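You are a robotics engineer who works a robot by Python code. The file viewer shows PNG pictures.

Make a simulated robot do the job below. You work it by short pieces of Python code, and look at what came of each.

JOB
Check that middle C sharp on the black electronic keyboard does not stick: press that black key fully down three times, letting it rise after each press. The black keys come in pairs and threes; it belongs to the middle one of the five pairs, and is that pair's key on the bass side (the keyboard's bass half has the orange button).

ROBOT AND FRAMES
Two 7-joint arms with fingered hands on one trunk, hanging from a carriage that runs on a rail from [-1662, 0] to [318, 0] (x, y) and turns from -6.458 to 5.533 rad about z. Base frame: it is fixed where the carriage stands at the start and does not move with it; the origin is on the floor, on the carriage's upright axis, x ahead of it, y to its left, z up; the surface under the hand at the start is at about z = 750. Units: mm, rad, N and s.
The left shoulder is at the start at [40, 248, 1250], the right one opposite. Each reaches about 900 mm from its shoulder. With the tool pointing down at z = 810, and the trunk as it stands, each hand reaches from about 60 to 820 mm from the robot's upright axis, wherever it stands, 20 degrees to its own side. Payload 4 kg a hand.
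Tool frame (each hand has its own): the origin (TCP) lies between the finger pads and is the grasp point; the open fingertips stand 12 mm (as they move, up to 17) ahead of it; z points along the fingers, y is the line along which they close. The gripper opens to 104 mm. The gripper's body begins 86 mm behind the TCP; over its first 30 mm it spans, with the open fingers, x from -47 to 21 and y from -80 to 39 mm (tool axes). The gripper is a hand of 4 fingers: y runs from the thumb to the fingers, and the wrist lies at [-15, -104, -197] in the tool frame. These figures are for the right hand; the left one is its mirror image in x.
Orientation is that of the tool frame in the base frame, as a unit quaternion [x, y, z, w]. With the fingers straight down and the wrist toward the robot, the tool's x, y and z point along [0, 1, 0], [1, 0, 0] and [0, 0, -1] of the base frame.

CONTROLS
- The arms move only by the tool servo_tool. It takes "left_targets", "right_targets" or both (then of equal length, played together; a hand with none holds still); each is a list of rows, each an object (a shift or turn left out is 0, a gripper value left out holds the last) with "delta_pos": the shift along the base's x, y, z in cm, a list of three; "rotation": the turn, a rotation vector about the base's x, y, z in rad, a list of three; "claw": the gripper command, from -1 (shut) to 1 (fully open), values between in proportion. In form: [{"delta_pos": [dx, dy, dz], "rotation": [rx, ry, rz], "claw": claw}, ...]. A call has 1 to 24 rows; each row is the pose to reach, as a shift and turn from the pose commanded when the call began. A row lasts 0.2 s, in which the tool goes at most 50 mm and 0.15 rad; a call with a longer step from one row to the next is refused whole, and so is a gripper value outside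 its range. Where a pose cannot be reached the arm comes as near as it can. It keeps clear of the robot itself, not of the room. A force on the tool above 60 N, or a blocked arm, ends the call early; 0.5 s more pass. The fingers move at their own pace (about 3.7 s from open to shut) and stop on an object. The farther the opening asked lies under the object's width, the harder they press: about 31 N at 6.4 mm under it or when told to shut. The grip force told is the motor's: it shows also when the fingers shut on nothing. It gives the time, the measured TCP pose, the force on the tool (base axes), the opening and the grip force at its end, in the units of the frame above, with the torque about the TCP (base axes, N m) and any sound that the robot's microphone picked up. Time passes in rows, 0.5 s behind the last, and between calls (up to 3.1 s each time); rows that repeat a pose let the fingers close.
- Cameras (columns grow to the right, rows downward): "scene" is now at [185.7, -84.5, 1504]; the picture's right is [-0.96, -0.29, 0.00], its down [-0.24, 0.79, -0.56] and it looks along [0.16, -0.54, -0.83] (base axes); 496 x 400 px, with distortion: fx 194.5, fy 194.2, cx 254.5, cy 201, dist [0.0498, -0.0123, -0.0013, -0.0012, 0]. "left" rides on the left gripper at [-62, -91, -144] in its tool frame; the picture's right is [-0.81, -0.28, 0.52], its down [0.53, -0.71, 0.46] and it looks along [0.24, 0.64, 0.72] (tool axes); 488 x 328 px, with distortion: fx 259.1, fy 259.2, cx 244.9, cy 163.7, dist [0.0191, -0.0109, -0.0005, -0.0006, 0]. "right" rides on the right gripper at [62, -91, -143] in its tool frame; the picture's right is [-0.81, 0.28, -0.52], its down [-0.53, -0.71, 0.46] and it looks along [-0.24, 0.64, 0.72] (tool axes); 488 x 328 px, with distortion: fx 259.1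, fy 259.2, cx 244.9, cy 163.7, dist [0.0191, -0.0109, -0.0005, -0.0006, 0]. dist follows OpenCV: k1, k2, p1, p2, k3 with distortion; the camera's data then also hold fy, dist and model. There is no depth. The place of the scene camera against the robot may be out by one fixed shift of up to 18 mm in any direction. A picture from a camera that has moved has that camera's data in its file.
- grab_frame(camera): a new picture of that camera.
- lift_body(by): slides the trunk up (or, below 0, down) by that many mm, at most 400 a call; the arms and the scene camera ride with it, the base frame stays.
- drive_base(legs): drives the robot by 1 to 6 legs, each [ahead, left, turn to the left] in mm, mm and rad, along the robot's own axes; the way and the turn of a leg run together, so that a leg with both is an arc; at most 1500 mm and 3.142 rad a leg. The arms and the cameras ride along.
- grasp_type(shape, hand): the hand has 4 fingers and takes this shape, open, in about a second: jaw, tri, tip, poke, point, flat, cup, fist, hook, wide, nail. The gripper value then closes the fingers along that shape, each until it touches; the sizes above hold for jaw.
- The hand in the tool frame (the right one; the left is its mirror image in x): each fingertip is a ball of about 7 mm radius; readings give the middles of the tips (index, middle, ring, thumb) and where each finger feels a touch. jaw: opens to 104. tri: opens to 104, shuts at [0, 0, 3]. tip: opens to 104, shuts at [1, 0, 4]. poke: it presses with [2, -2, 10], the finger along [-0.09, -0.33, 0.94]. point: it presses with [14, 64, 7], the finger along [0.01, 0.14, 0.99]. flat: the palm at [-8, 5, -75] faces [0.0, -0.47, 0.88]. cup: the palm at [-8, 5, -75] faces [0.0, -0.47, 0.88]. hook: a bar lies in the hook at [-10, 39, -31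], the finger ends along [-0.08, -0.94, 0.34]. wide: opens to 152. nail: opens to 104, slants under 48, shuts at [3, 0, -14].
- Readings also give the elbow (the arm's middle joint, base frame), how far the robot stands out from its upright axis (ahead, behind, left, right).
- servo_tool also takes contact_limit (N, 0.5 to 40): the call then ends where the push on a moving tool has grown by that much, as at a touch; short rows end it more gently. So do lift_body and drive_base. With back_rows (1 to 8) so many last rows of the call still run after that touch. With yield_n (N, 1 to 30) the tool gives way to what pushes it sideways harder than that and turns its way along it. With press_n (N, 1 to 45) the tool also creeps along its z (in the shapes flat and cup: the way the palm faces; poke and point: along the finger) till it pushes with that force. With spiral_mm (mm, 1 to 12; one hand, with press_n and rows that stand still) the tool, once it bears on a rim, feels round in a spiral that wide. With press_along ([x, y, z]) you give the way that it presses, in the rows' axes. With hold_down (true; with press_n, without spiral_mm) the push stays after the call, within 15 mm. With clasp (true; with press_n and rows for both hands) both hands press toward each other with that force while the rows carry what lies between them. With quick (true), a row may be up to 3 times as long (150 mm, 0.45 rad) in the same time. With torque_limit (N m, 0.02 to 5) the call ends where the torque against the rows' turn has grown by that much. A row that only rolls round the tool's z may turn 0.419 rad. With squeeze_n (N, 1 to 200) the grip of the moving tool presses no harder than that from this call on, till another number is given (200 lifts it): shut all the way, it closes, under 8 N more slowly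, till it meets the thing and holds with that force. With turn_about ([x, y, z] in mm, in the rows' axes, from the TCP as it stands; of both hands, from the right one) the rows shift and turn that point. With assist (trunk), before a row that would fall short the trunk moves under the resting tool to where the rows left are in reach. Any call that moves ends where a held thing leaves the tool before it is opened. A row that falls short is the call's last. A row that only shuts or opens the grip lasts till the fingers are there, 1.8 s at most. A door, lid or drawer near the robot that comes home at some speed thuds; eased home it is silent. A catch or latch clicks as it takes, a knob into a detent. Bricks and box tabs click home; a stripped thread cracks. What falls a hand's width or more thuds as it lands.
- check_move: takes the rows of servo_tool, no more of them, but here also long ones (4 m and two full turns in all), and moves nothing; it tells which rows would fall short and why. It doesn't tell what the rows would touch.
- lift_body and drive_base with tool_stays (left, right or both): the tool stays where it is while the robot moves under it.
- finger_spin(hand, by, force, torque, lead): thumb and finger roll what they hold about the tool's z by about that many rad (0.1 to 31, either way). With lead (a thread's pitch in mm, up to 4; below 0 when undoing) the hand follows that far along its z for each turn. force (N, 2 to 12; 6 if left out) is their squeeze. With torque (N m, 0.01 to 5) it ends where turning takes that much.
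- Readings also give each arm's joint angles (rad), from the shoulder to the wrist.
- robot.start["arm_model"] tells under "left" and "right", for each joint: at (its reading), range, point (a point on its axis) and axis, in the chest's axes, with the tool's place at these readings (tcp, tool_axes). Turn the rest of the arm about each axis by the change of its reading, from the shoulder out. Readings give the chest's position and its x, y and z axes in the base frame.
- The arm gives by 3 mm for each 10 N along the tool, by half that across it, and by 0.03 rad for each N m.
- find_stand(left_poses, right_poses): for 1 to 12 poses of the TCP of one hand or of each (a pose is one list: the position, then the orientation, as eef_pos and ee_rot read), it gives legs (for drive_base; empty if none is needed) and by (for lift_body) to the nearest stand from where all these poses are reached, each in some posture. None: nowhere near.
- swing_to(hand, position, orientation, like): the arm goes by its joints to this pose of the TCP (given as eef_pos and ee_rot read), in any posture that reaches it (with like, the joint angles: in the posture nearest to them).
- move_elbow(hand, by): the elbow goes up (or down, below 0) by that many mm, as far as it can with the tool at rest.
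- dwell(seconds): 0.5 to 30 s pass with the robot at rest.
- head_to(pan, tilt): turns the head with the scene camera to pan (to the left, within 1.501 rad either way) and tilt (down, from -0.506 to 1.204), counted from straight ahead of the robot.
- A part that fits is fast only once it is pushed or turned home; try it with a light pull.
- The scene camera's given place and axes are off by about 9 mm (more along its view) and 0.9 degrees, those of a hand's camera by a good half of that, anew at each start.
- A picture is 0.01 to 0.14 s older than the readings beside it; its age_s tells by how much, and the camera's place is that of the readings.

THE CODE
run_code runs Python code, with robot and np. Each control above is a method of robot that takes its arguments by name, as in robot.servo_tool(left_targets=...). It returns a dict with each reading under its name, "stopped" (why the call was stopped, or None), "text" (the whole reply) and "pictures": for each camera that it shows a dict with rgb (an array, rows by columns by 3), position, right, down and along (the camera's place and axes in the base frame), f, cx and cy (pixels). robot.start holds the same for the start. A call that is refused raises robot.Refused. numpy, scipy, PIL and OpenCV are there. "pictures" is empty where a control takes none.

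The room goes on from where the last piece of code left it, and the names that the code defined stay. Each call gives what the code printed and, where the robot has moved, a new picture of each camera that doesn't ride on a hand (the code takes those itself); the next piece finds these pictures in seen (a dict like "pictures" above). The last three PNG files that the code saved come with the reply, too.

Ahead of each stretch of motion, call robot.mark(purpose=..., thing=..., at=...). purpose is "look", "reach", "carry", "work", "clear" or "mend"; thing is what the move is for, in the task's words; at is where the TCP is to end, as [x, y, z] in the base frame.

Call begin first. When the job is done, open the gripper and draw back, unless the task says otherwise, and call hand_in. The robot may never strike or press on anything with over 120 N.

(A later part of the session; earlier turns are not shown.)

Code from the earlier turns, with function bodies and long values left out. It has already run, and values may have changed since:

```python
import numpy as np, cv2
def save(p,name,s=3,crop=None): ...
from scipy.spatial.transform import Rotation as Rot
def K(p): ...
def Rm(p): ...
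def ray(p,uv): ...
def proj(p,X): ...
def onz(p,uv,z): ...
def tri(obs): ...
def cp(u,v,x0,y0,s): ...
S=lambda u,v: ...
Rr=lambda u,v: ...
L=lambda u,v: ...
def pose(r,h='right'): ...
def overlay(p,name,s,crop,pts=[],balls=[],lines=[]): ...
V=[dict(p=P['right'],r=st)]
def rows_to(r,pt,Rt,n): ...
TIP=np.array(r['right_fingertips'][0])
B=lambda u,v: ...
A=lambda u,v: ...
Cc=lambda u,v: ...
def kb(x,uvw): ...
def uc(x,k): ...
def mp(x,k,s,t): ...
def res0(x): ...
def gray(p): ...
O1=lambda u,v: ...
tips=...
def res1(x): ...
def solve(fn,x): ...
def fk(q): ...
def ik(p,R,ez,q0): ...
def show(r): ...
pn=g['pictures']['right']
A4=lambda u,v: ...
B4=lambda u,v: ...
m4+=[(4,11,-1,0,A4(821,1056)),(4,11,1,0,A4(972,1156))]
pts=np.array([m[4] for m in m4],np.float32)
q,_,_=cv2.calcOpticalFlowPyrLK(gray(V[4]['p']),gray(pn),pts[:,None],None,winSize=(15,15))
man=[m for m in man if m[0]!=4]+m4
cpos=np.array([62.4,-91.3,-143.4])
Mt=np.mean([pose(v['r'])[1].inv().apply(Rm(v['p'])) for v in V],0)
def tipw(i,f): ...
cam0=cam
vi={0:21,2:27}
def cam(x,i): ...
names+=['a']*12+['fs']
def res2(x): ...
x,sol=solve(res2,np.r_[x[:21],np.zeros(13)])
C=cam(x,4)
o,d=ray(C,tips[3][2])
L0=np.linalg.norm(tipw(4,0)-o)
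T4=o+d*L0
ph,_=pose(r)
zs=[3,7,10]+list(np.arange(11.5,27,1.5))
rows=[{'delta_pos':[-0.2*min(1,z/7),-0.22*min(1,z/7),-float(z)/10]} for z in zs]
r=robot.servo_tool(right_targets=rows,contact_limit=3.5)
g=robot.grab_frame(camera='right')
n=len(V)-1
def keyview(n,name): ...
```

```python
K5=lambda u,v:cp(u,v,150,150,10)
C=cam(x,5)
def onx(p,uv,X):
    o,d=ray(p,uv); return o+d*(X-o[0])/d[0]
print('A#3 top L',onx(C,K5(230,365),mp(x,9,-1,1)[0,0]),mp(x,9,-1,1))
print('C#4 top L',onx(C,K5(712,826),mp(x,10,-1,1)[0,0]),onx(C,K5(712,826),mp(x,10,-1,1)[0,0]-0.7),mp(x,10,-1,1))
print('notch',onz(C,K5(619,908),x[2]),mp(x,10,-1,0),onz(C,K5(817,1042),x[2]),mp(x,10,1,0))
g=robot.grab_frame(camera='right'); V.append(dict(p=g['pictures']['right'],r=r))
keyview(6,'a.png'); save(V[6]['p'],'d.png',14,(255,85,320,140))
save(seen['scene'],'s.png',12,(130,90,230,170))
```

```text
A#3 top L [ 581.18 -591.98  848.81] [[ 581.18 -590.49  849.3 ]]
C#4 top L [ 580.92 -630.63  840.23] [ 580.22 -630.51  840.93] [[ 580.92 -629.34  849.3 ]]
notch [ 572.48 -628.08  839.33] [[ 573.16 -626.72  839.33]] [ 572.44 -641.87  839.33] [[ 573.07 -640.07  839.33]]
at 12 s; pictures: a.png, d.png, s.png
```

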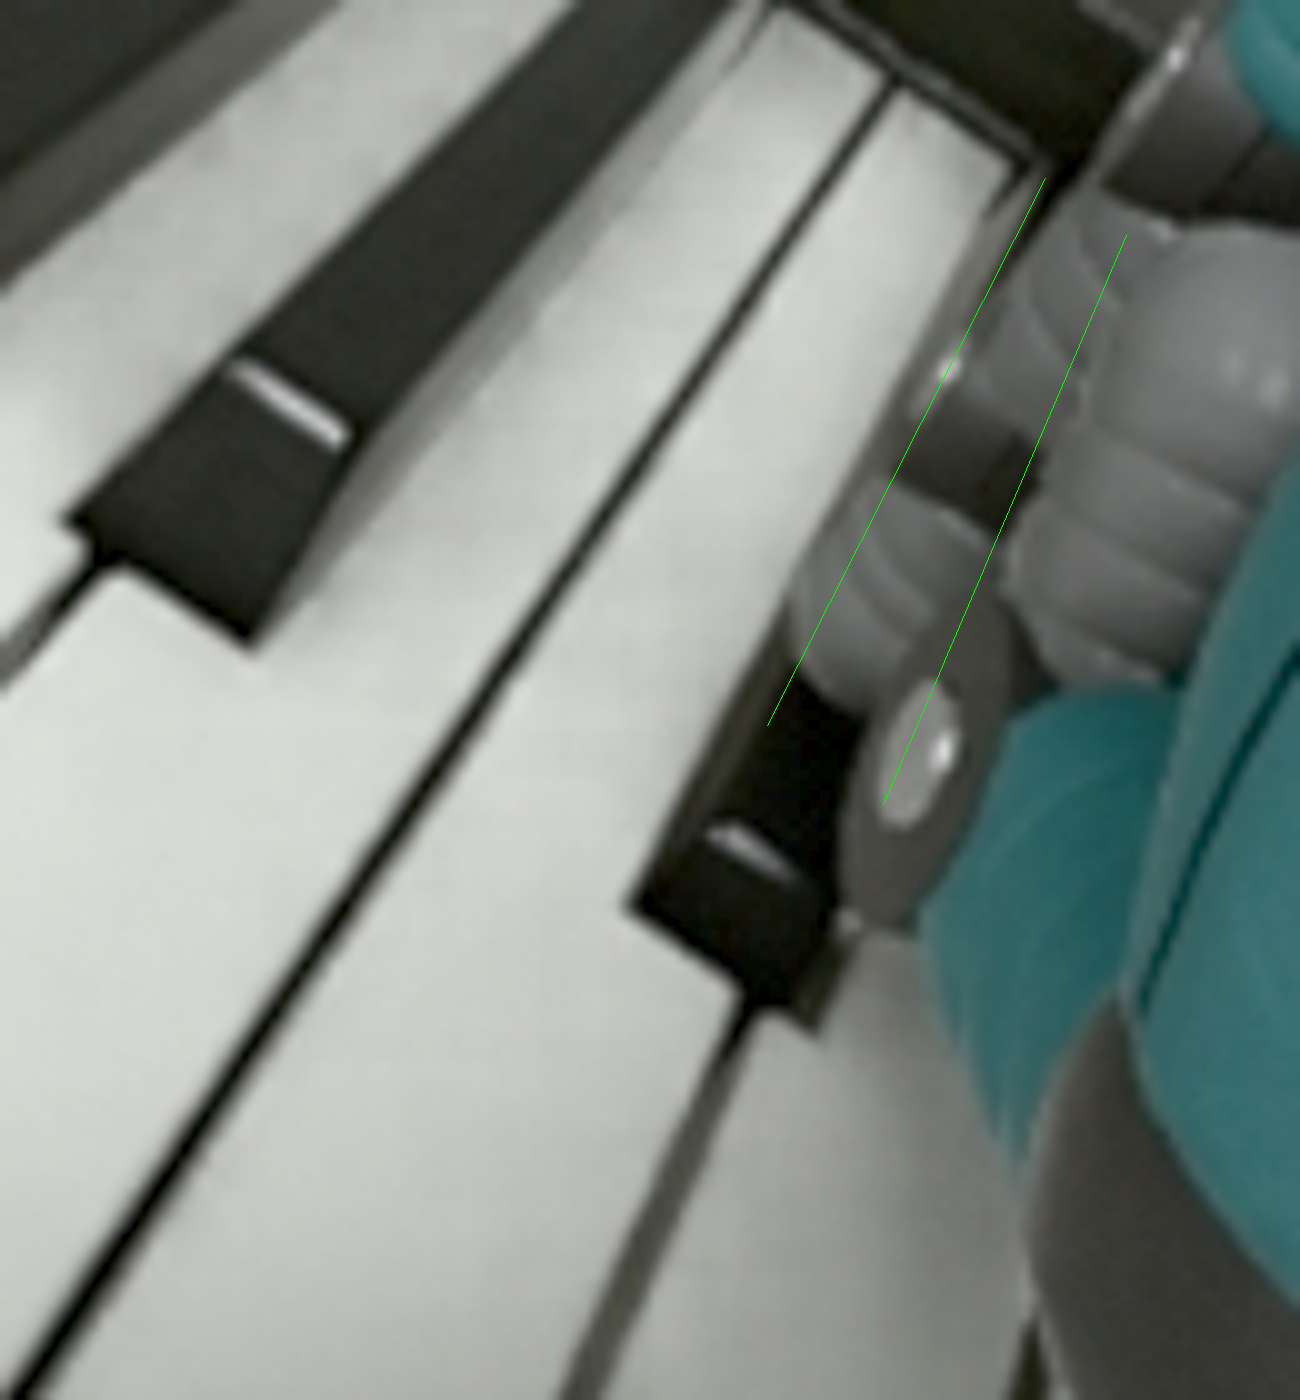

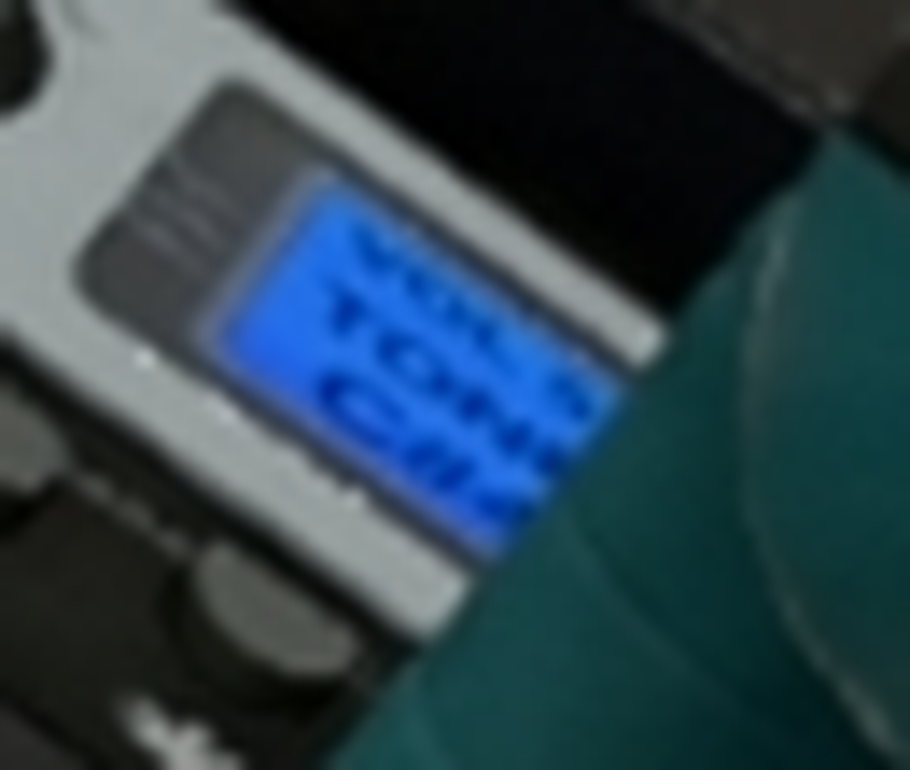

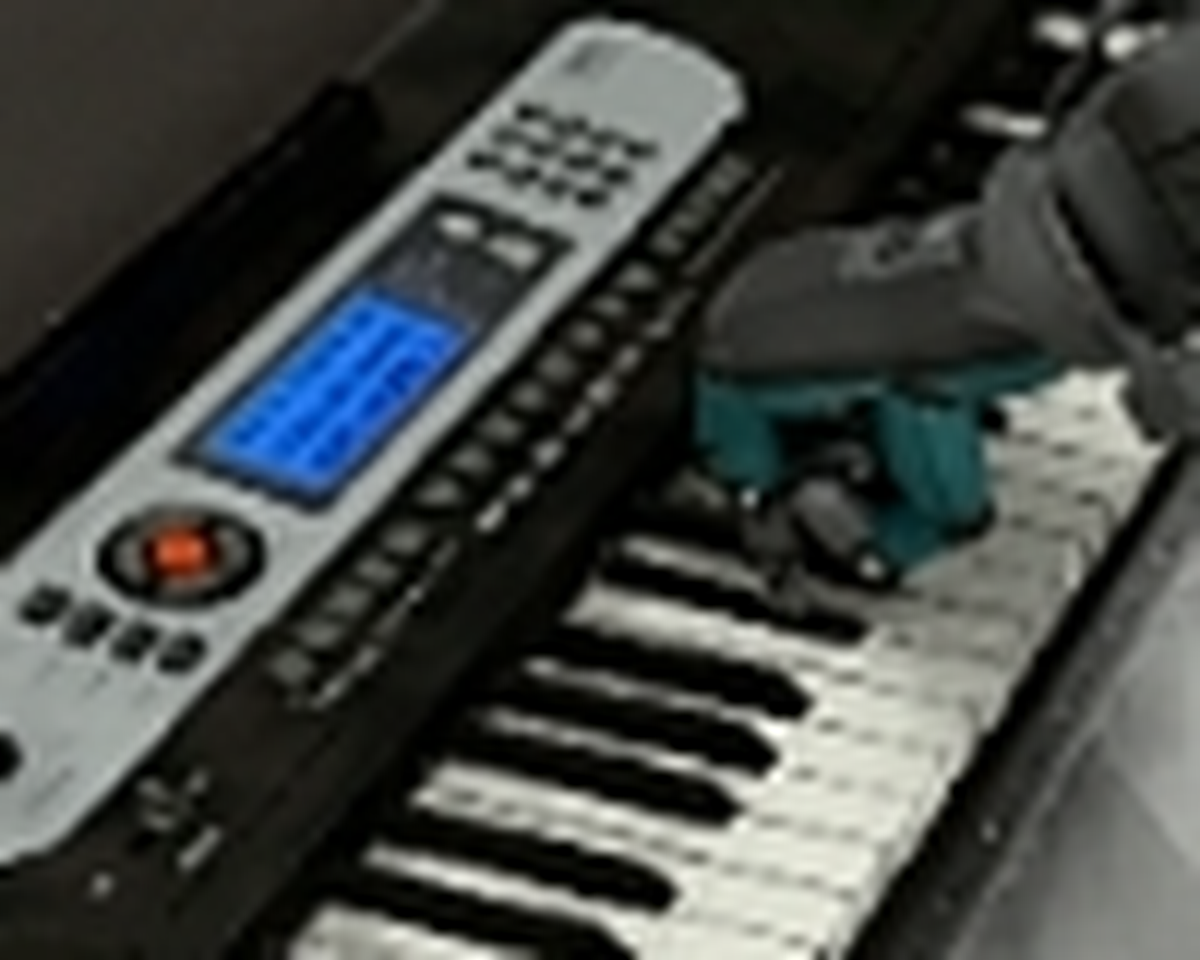

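```python
pb,_=pose(r)
def lift(k):
    global r
    p,_=pose(r)
    robot.mark(purpose='work',thing=f'middle C sharp key: let it rise after the {k} press',at=[float(p[0]),float(p[1]),float(p[2]+18)])
    r=robot.servo_tool(right_targets=[{'delta_pos':[0,0,z]} for z in (0.4,1.0,1.5,1.8)]); show(r)
def snap(name):
    g=robot.grab_frame(camera='right'); V.append(dict(p=g['pictures']['right'],r=r)); n=len(V)-1
    print(n,tipw(n,0))
    overlay(cam(x,n),name,6,(140,85,320,300),lines=[(kb(x,[uc(x,10)+s*x[12]/2,x[13],x[14]]),kb(x,[uc(x,10)+s*x[12]/2,80,x[14]])) for s in (-1,1)])
lift('first'); snap('up1.png')
```

```text
t: 13.5
right_eef_pos: [596.1, -635.9, 865.1]
right_ee_rot: [0.634, 0.754, 0.154, 0.075]
right_ft_force: [-0.2, -0.6, 0.4]
right_wrist_torque: [0.0, 0.01, 0.01]
right_opening: 0.1
right_finger_force: 0.2
right_shape: poke
right_fingertips: [[2.0, 0.4, 2.7], [-8.7, -3.6, -47.3], [-24.9, -6.7, -55.0], [6.3, -4.3, -40.7]]
right_joint angles: [-0.866, 2.051, 0.031, 1.114, 0.543, 0.59, 1.513]
right_elbow: [175.4, -534.6, 1186.0]
right joints allow a turn about the tool's z of: [1.047, -0.349]
trunk travel left (down, up): [-232.0, 531.0]
robot x, y, heading: [1.1, -0.0, -0.001]
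stands out: [632.0, 94.0, 312.0, 739.0]
chest position: [0.9, -0.1, 1110.5]
chest axes: [[1.0, 0.0, 0.0], [0.0, 1.0, 0.0], [0.0, 0.0, 1.0]]
head pan, tilt: [-1.276, 0.977]
7 [ 595.75 -634.31  863.38]
at 14 s; pictures: scene, up1.png
```

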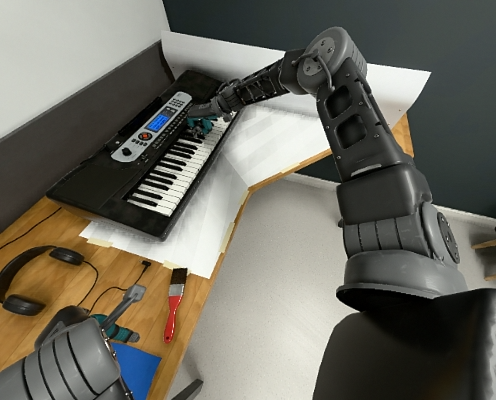

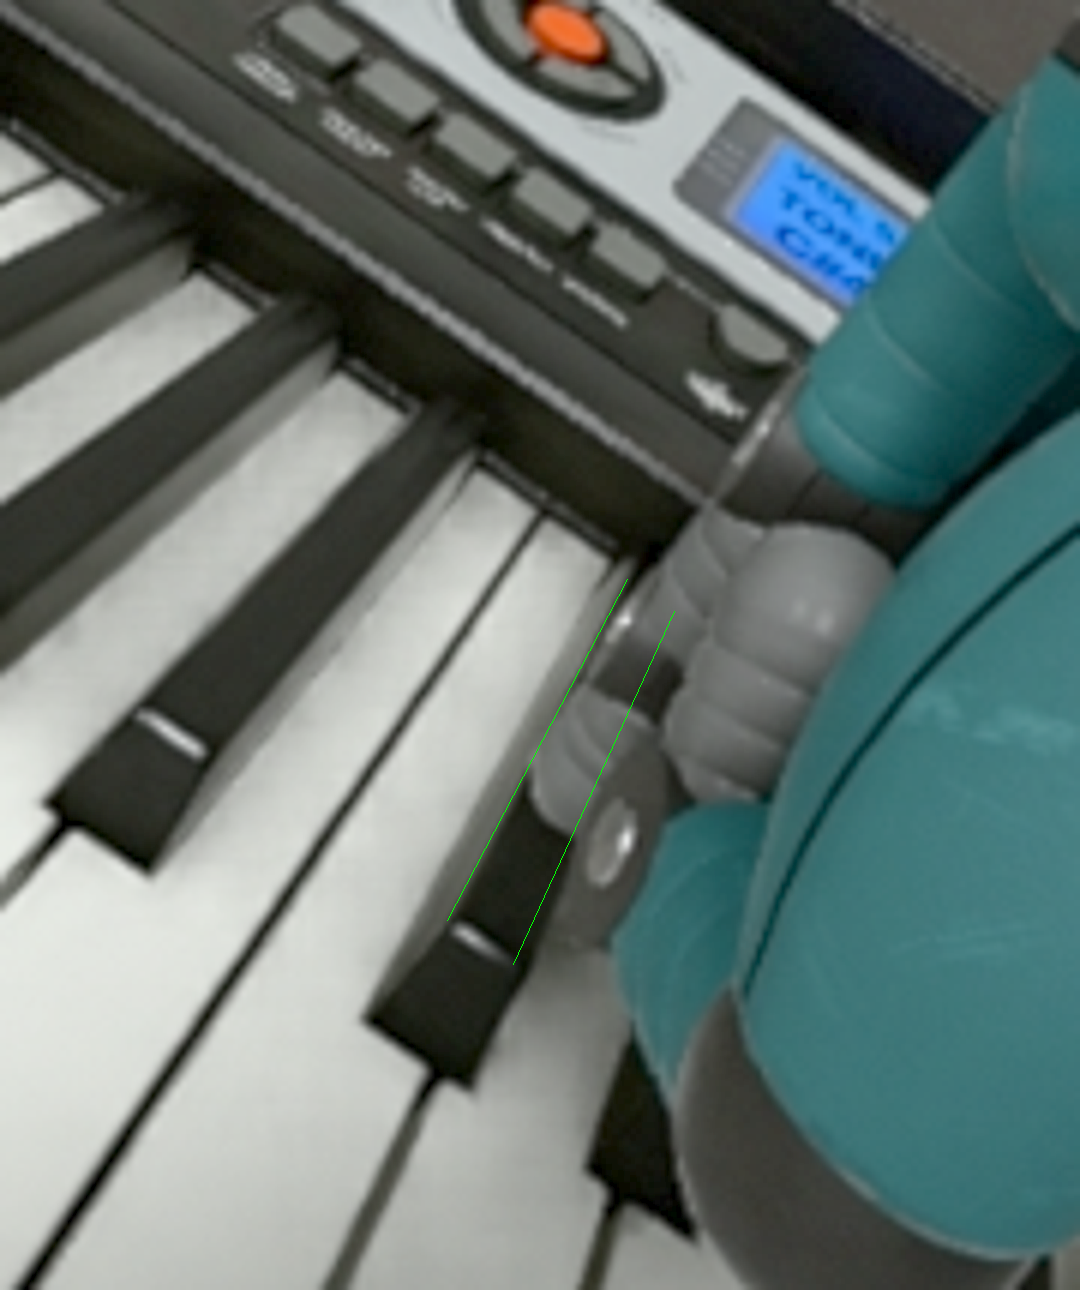

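```python
def press(k,dy=0):
    global r
    p,_=pose(r)
    robot.mark(purpose='work',thing=f'middle C sharp key: {k} press, fully down',at=[float(p[0]),float(p[1]+dy),float(pb[2])])
    end=p[2]-pb[2]+3
    zs=[2.5,6,9]+list(np.linspace(11,end,8))
    r=robot.servo_tool(right_targets=[{'delta_pos':[0,dy/10*min(1,z/6),-float(z)/10]} for z in zs],contact_limit=3.5); show(r)
press('second',-0.4); snap('down2.png')
lift('second'); snap('up2.png')
```

```text
t: 16.1
right_eef_pos: [597.1, -636.7, 847.6]
right_ee_rot: [0.634, 0.754, 0.154, 0.075]
right_ft_force: [-1.3, 0.3, 0.8]
right_wrist_torque: [0.03, 0.02, 0.01]
right_opening: 0.1
right_finger_force: 0.0
right_shape: poke
right_fingertips: [[1.5, -0.5, 3.4], [-8.7, -3.6, -47.3], [-24.9, -6.7, -55.0], [6.3, -4.3, -40.7]]
right_touch: [[1.8, -3.2, 7.5], -, -, -]
right_joint angles: [-0.946, 2.042, 0.091, 1.086, 0.567, 0.592, 1.48]
right_elbow: [180.3, -538.1, 1172.4]
right joints allow a turn about the tool's z of: [2.443, -0.175]
trunk travel left (down, up): [-232.0, 531.0]
robot x, y, heading: [1.1, -0.0, -0.001]
stands out: [632.0, 94.0, 312.0, 741.0]
chest position: [0.9, -0.2, 1110.4]
chest axes: [[1.0, 0.0, 0.0], [0.0, 1.0, -0.0001], [0.0, 0.0001, 1.0]]
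head pan, tilt: [-1.276, 0.977]
heard: click
stopped in row 11 (right hand): the force on the tool changed by as much as was asked; the commanded pose now lies on the row's line, as far along as the tool got
8 [ 596.33 -634.77  844.44]
t: 17.4
right_eef_pos: [597.4, -637.4, 865.6]
right_ee_rot: [0.634, 0.754, 0.154, 0.075]
right_ft_force: [0.6, -0.9, -0.1]
right_wrist_torque: [0.01, 0.07, -0.01]
right_opening: 0.1
right_finger_force: 0.1
right_shape: poke
right_fingertips: [[3.1, 1.1, 3.1], [-8.7, -3.6, -47.3], [-24.9, -6.7, -55.0], [6.3, -4.3, -40.7]]
right_joint angles: [-0.869, 2.053, 0.035, 1.108, 0.541, 0.592, 1.517]
right_elbow: [173.5, -533.2, 1184.4]
right joints allow a turn about the tool's z of: [1.047, -0.349]
trunk travel left (down, up): [-232.0, 531.0]
robot x, y, heading: [1.1, -0.0, -0.001]
stands out: [632.0, 94.0, 312.0, 739.0]
chest position: [0.9, -0.1, 1110.5]
chest axes: [[1.0, 0.0, 0.0], [0.0, 1.0, 0.0], [0.0, 0.0, 1.0]]
head pan, tilt: [-1.276, 0.977]
9 [ 598.5  -634.37  862.73]
at 17 s; pictures: scene, down2.png, up2.png
```

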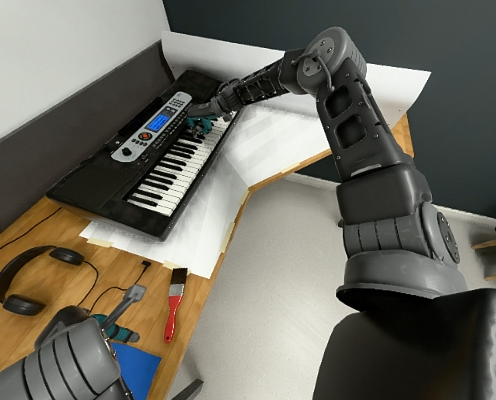

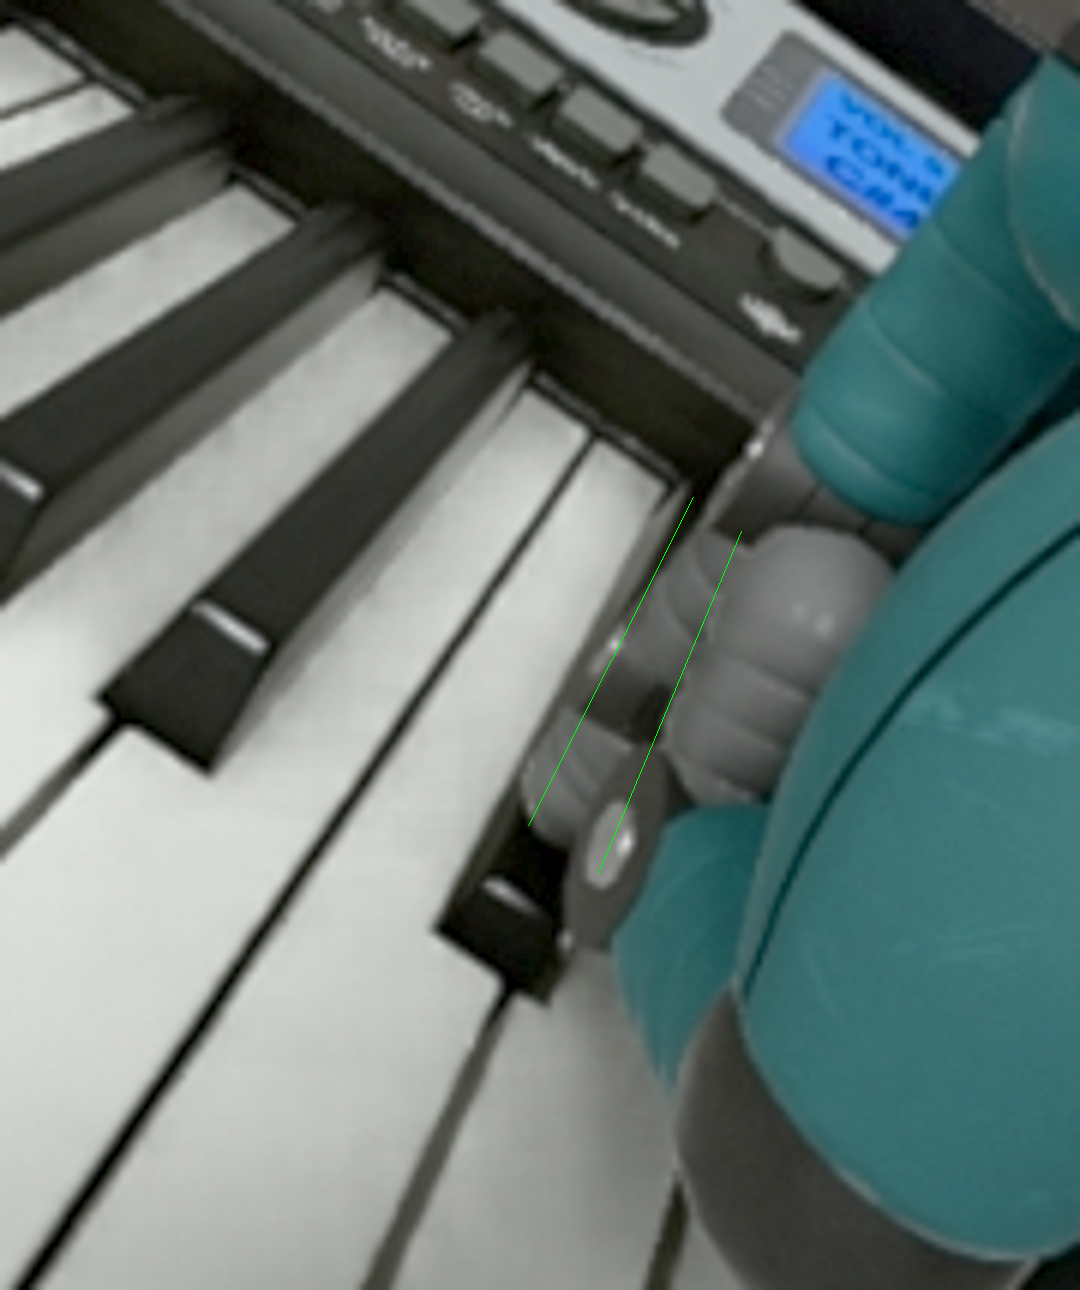

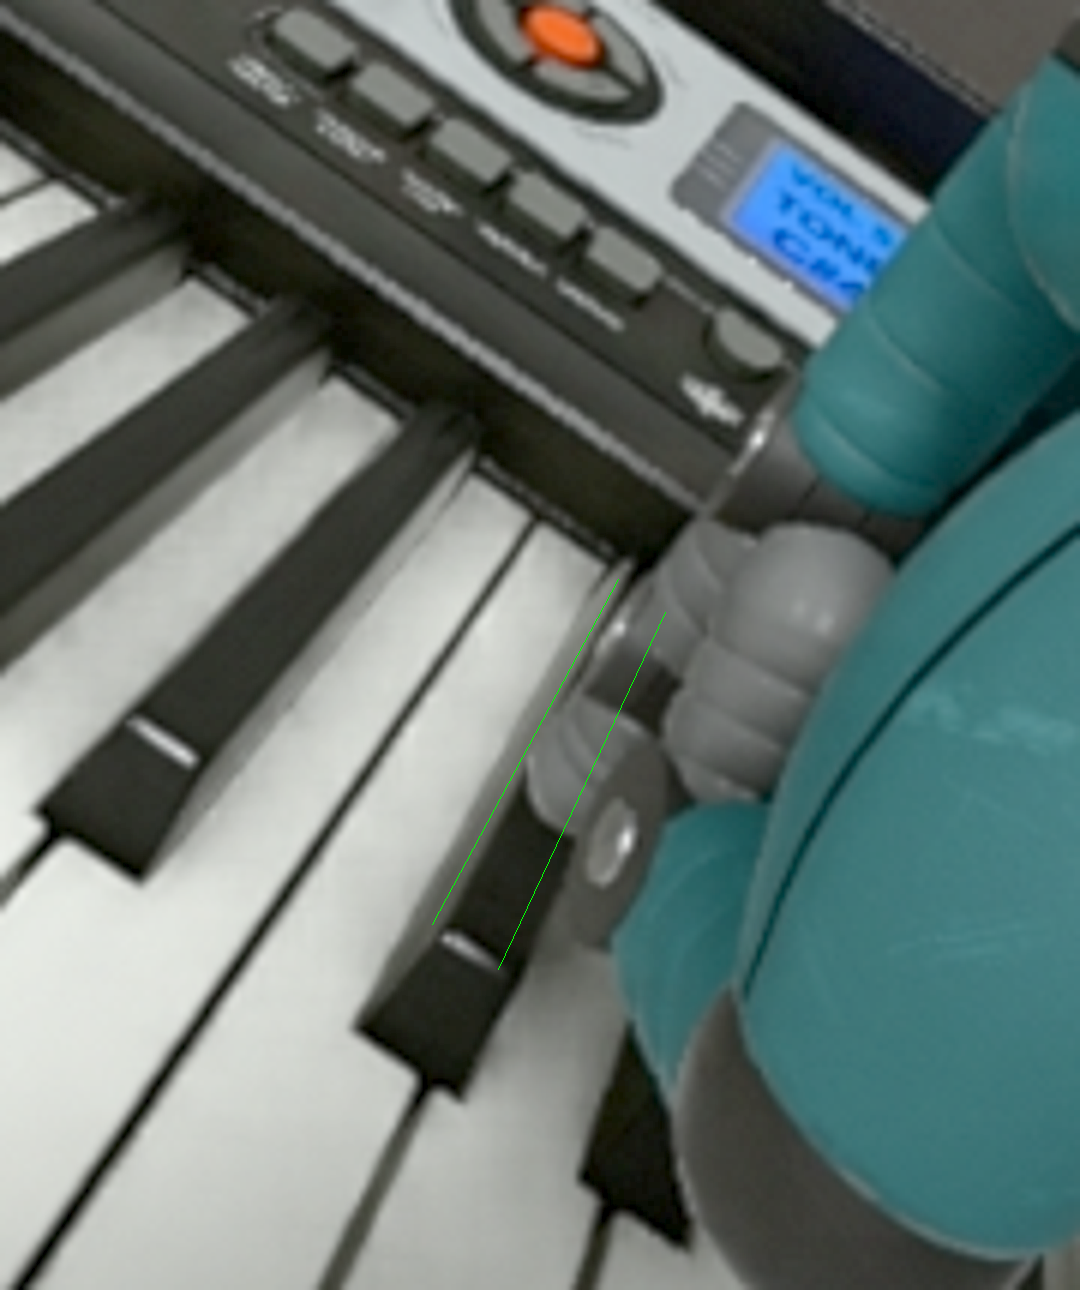

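```python
press('third'); snap('down3.png')
```

```text
t: 20.1
right_eef_pos: [596.4, -636.4, 847.4]
right_ee_rot: [0.635, 0.754, 0.153, 0.075]
right_ft_force: [-0.3, 0.8, 0.7]
right_wrist_torque: [-0.02, -0.02, -0.01]
right_opening: 0.1
right_finger_force: 0.0
right_shape: poke
right_fingertips: [[3.1, 1.1, 3.1], [-8.7, -3.6, -47.3], [-24.9, -6.7, -55.0], [6.3, -4.3, -40.7]]
right_touch: [[2.3, 1.0, 10.4], -, -, -]
right_joint angles: [-0.942, 2.04, 0.091, 1.089, 0.564, 0.588, 1.48]
right_elbow: [179.4, -536.1, 1172.0]
right joints allow a turn about the tool's z of: [2.443, -0.175]
trunk travel left (down, up): [-232.0, 531.0]
robot x, y, heading: [1.1, -0.0, -0.001]
stands out: [632.0, 94.0, 312.0, 741.0]
chest position: [0.9, -0.2, 1110.4]
chest axes: [[1.0, 0.0, 0.0], [0.0, 1.0, 0.0], [0.0, 0.0, 1.0]]
head pan, tilt: [-1.276, 0.977]
heard: click
stopped in row 11 (right hand): the force on the tool changed by as much as was asked; the commanded pose now lies on the row's line, as far along as the tool got
10 [ 598.48 -633.31  845.7 ]
at 20 s; pictures: scene, down3.png
```

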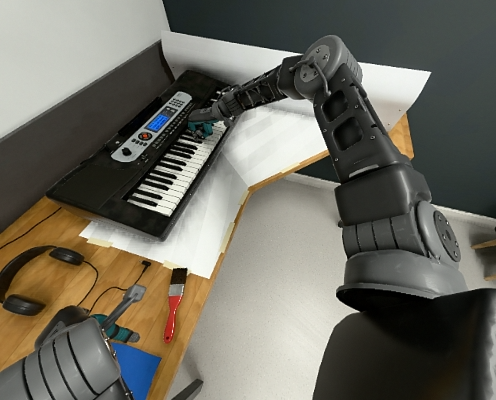

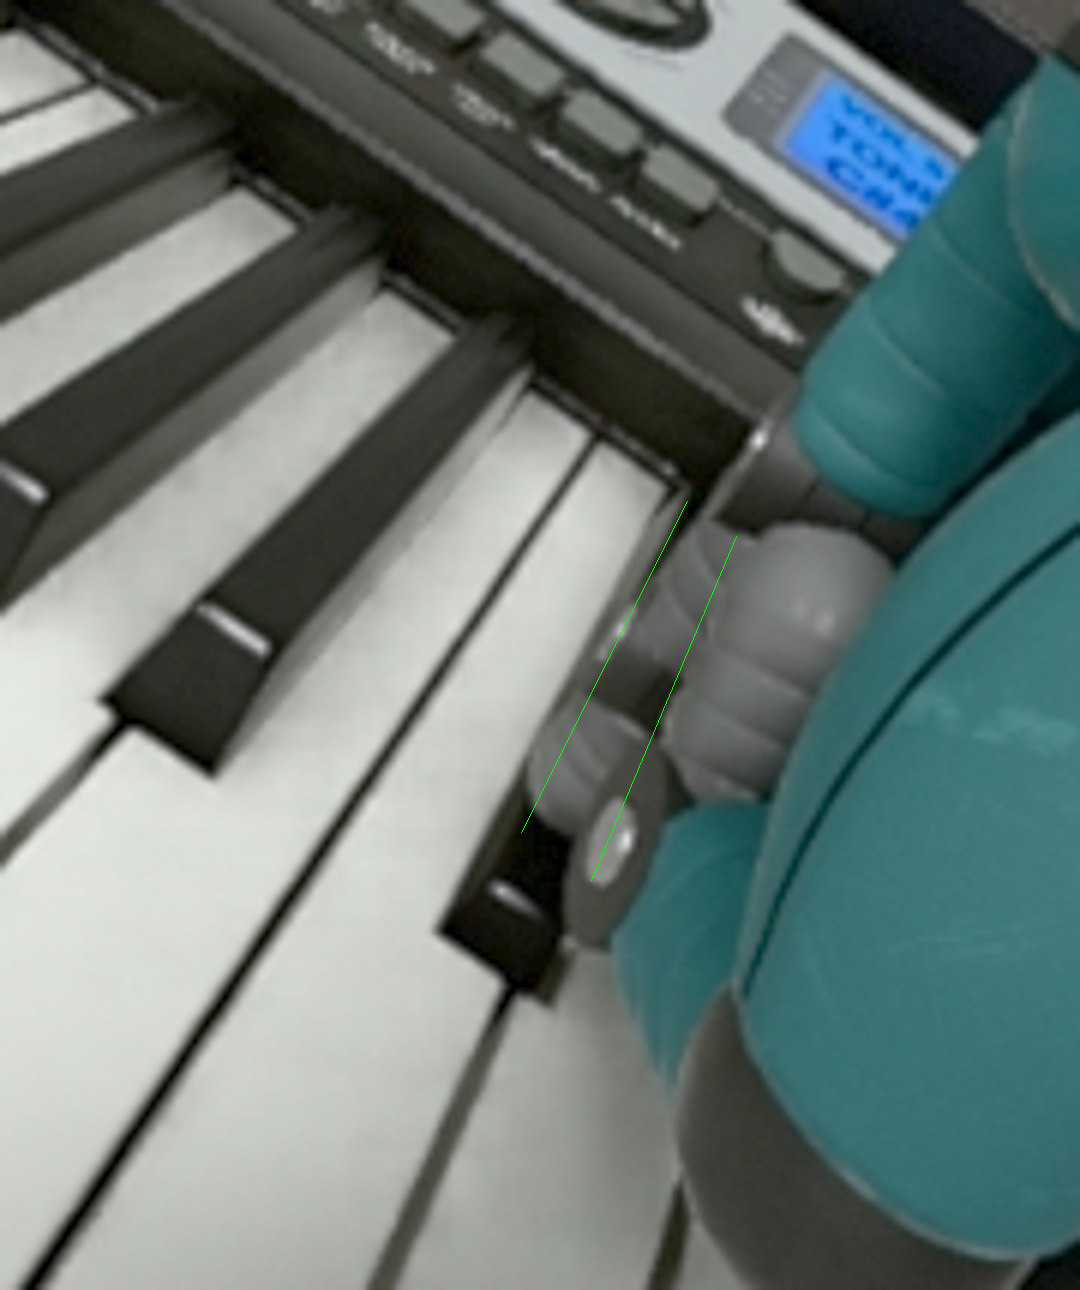

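```python
p,_=pose(r)
path=[(0,0,4),(0,0,12),(0,0,25),(-8,0,45),(-25,0,68),(-50,0,90),(-80,0,108),(-108,0,121),(-128,0,128),(-135,0,130)]
rows=[{'delta_pos':[a/10,b/10,c/10]} for a,b,c in path]
c=robot.check_move(right_targets=rows);print(c['text'])
if 'every row is in reach' in c['text']:
    robot.mark(purpose='clear',thing='middle C sharp key: let it rise and draw back from the keyboard',at=[float(v) for v in p+path[-1]])
    r=robot.servo_tool(right_targets=rows); show(r)
    if r['stopped'] is None:
        r=robot.grasp_type(shape='jaw',hand='right'); print(r['text'])
    g=robot.grab_frame(camera='right'); save(g['pictures']['right'],'end_r.png',3)
    g=robot.grab_frame(camera='scene'); save(g['pictures']['scene'],'end_s.png',5,(0,50,280,400))
```

```text
every row is in reach
right fingertips at the last pose, as now bent (base frame): [[463.0, -634.0, 975.0], [445.0, -652.0, 1020.0], [443.0, -670.0, 1025.0], [444.0, -637.0, 1016.0]]
t: 22.6
right_eef_pos: [461.4, -636.3, 977.6]
right_ee_rot: [0.634, 0.754, 0.157, 0.072]
right_ft_force: [0.6, -0.3, 1.3]
right_wrist_torque: [0.03, 0.01, 0.02]
right_opening: 0.1
right_finger_force: 0.2
right_shape: poke
right_fingertips: [[3.4, -0.3, 3.6], [-8.7, -3.6, -47.3], [-24.9, -6.7, -55.0], [6.3, -4.3, -40.7]]
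right_joint angles: [0.098, 2.215, -0.803, 1.581, 0.478, 0.641, 1.541]
right_elbow: [43.3, -519.2, 1287.0]
right joints allow a turn about the tool's z of: [0.873, -5.411]
trunk travel left (down, up): [-232.0, 531.0]
robot x, y, heading: [1.1, -0.0, -0.001]
stands out: [535.0, 94.0, 312.0, 740.0]
chest position: [1.0, -0.1, 1110.5]
chest axes: [[1.0, 0.0, 0.0001], [0.0, 1.0, 0.0], [-0.0001, 0.0, 1.0]]
head pan, tilt: [-1.276, 0.977]
t: 23.5
left_eef_pos: [458.8, -22.6, 901.4]
left_ee_rot: [0.707, 0.707, 0.0, 0.001]
left_ft_force: [0.5, 0.2, 1.0]
left_wrist_torque: [-0.01, 0.01, 0.0]
left_opening: 103.6
left_finger_force: 0.0
left_shape: jaw
left_fingertips: [[-5.9, 56.7, 2.9], [10.9, 58.6, 4.1], [28.3, 60.0, -0.3], [0.3, -59.3, 2.0]]
left_joint angles: [0.485, -0.14, -0.705, 2.044, -0.23, -2.0, 0.592]
left_elbow: [208.0, 185.0, 840.1]
right_eef_pos: [461.2, -636.3, 977.6]
right_ee_rot: [0.634, 0.754, 0.157, 0.072]
right_ft_force: [-0.3, 0.2, 0.7]
right_wrist_torque: [-0.01, -0.01, -0.01]
right_opening: 95.8
right_finger_force: 0.0
right_shape: jaw
right_fingertips: [[5.5, 55.2, 3.6], [-11.0, 55.1, 4.0], [-26.7, 51.9, 1.8], [0.1, -55.6, 3.0]]
right_joint angles: [0.096, 2.215, -0.803, 1.581, 0.476, 0.642, 1.541]
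right_elbow: [43.3, -519.2, 1287.0]
trunk travel left (down, up): [-232.0, 531.0]
robot x, y, heading: [1.1, -0.0, -0.001]
stands out: [535.0, 94.0, 312.0, 740.0]
chest position: [0.9, -0.1, 1110.5]
chest axes: [[1.0, 0.0, 0.0], [0.0, 1.0, 0.0], [0.0, 0.0, 1.0]]
head pan, tilt: [-1.276, 0.977]
at 24 s; pictures: scene, end_r.png, end_s.png
```

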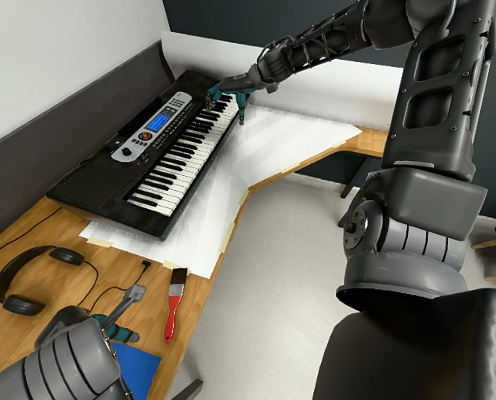

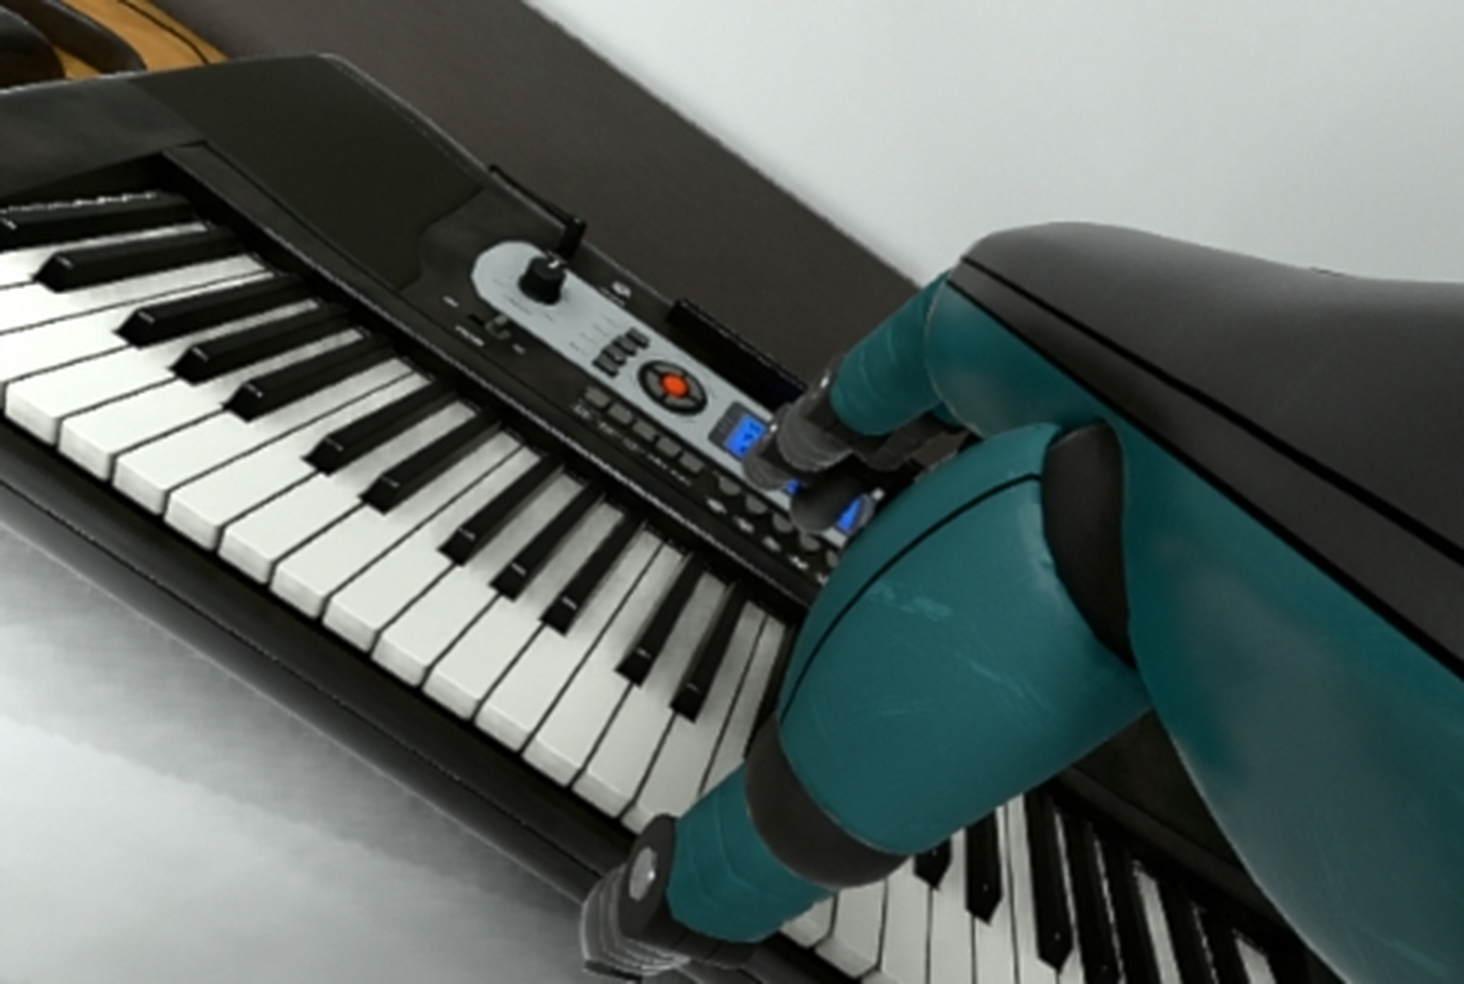

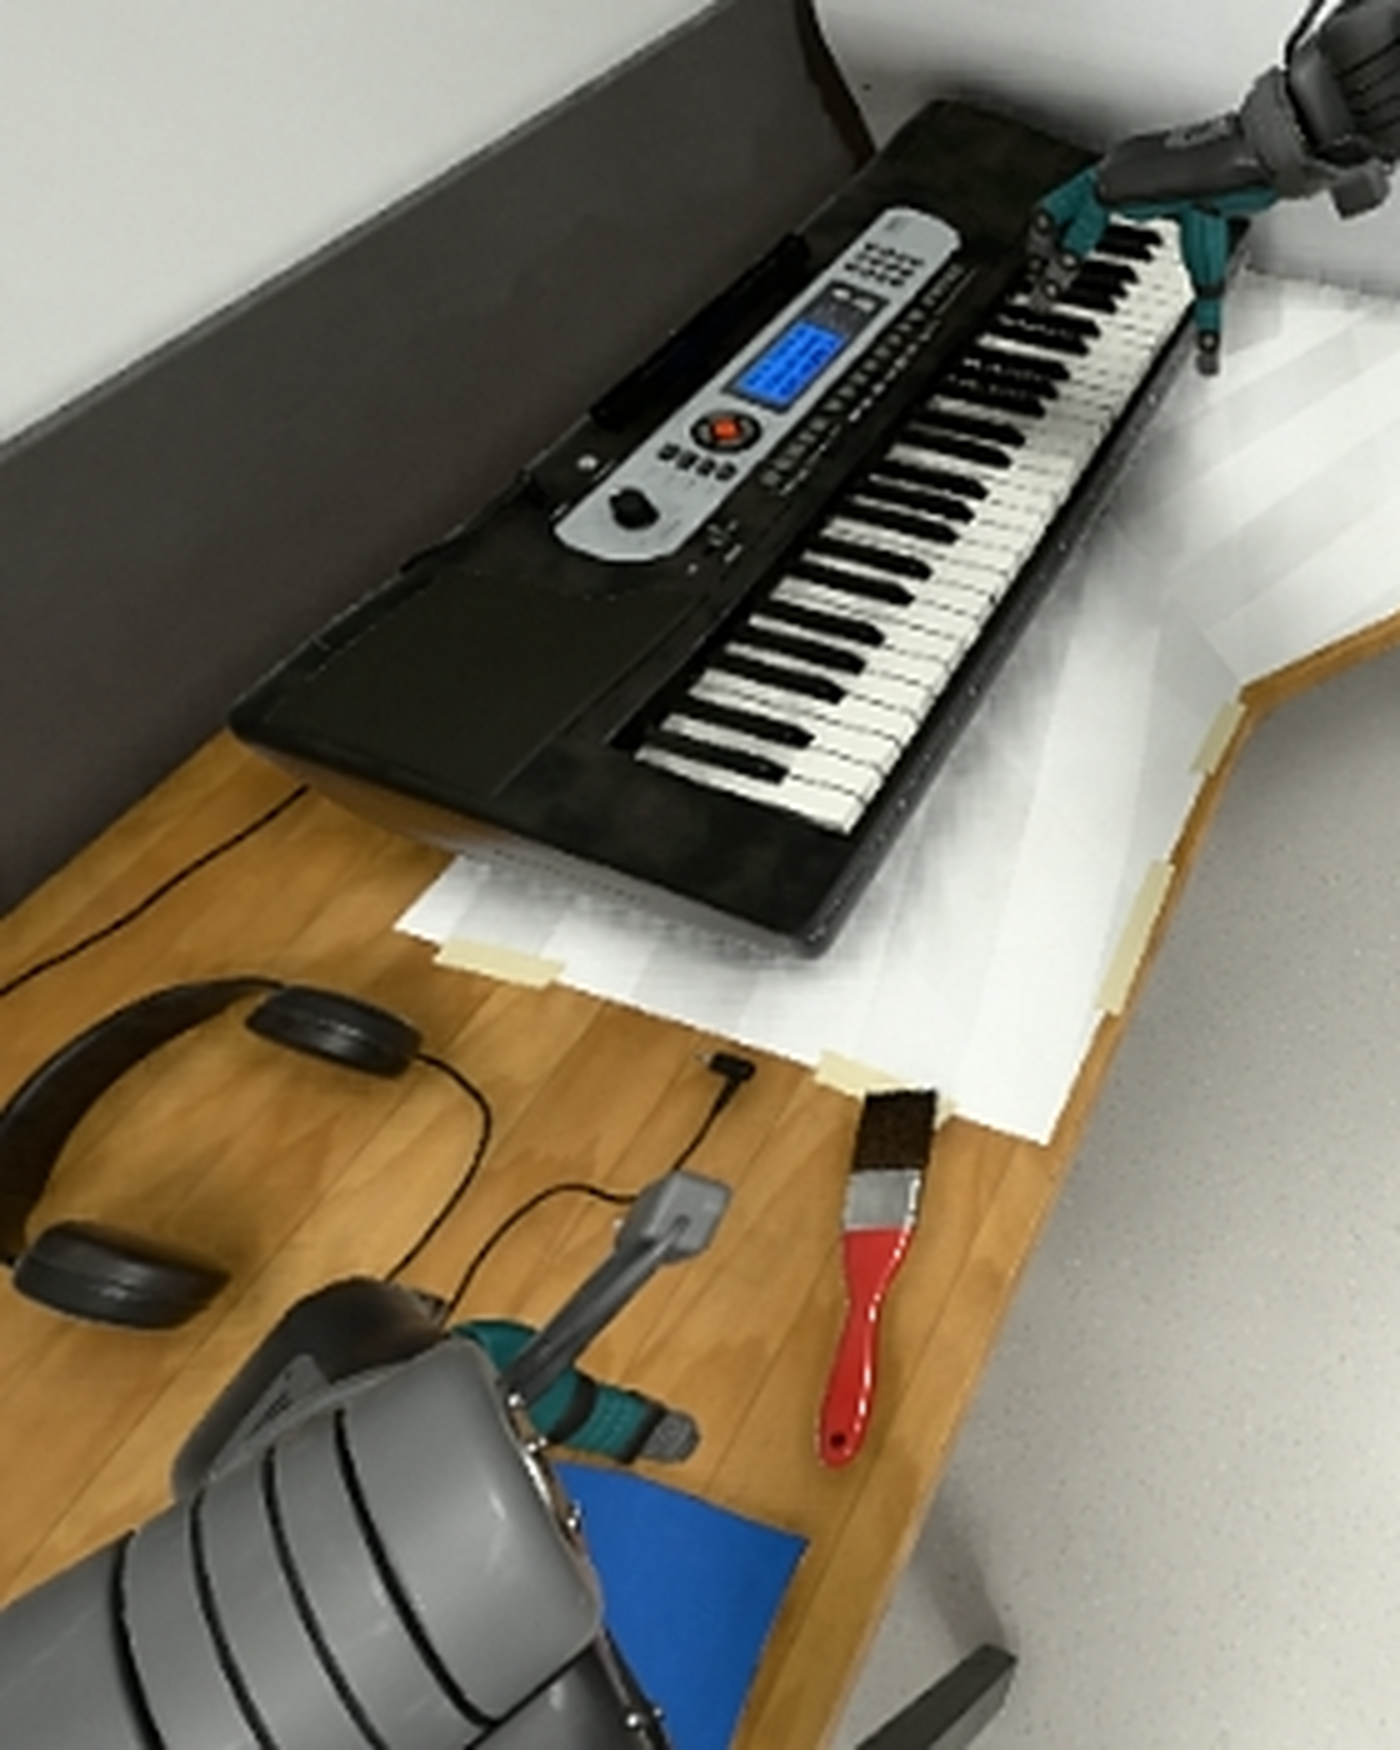

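Request:
hand_in()

```text
Handed in.
```

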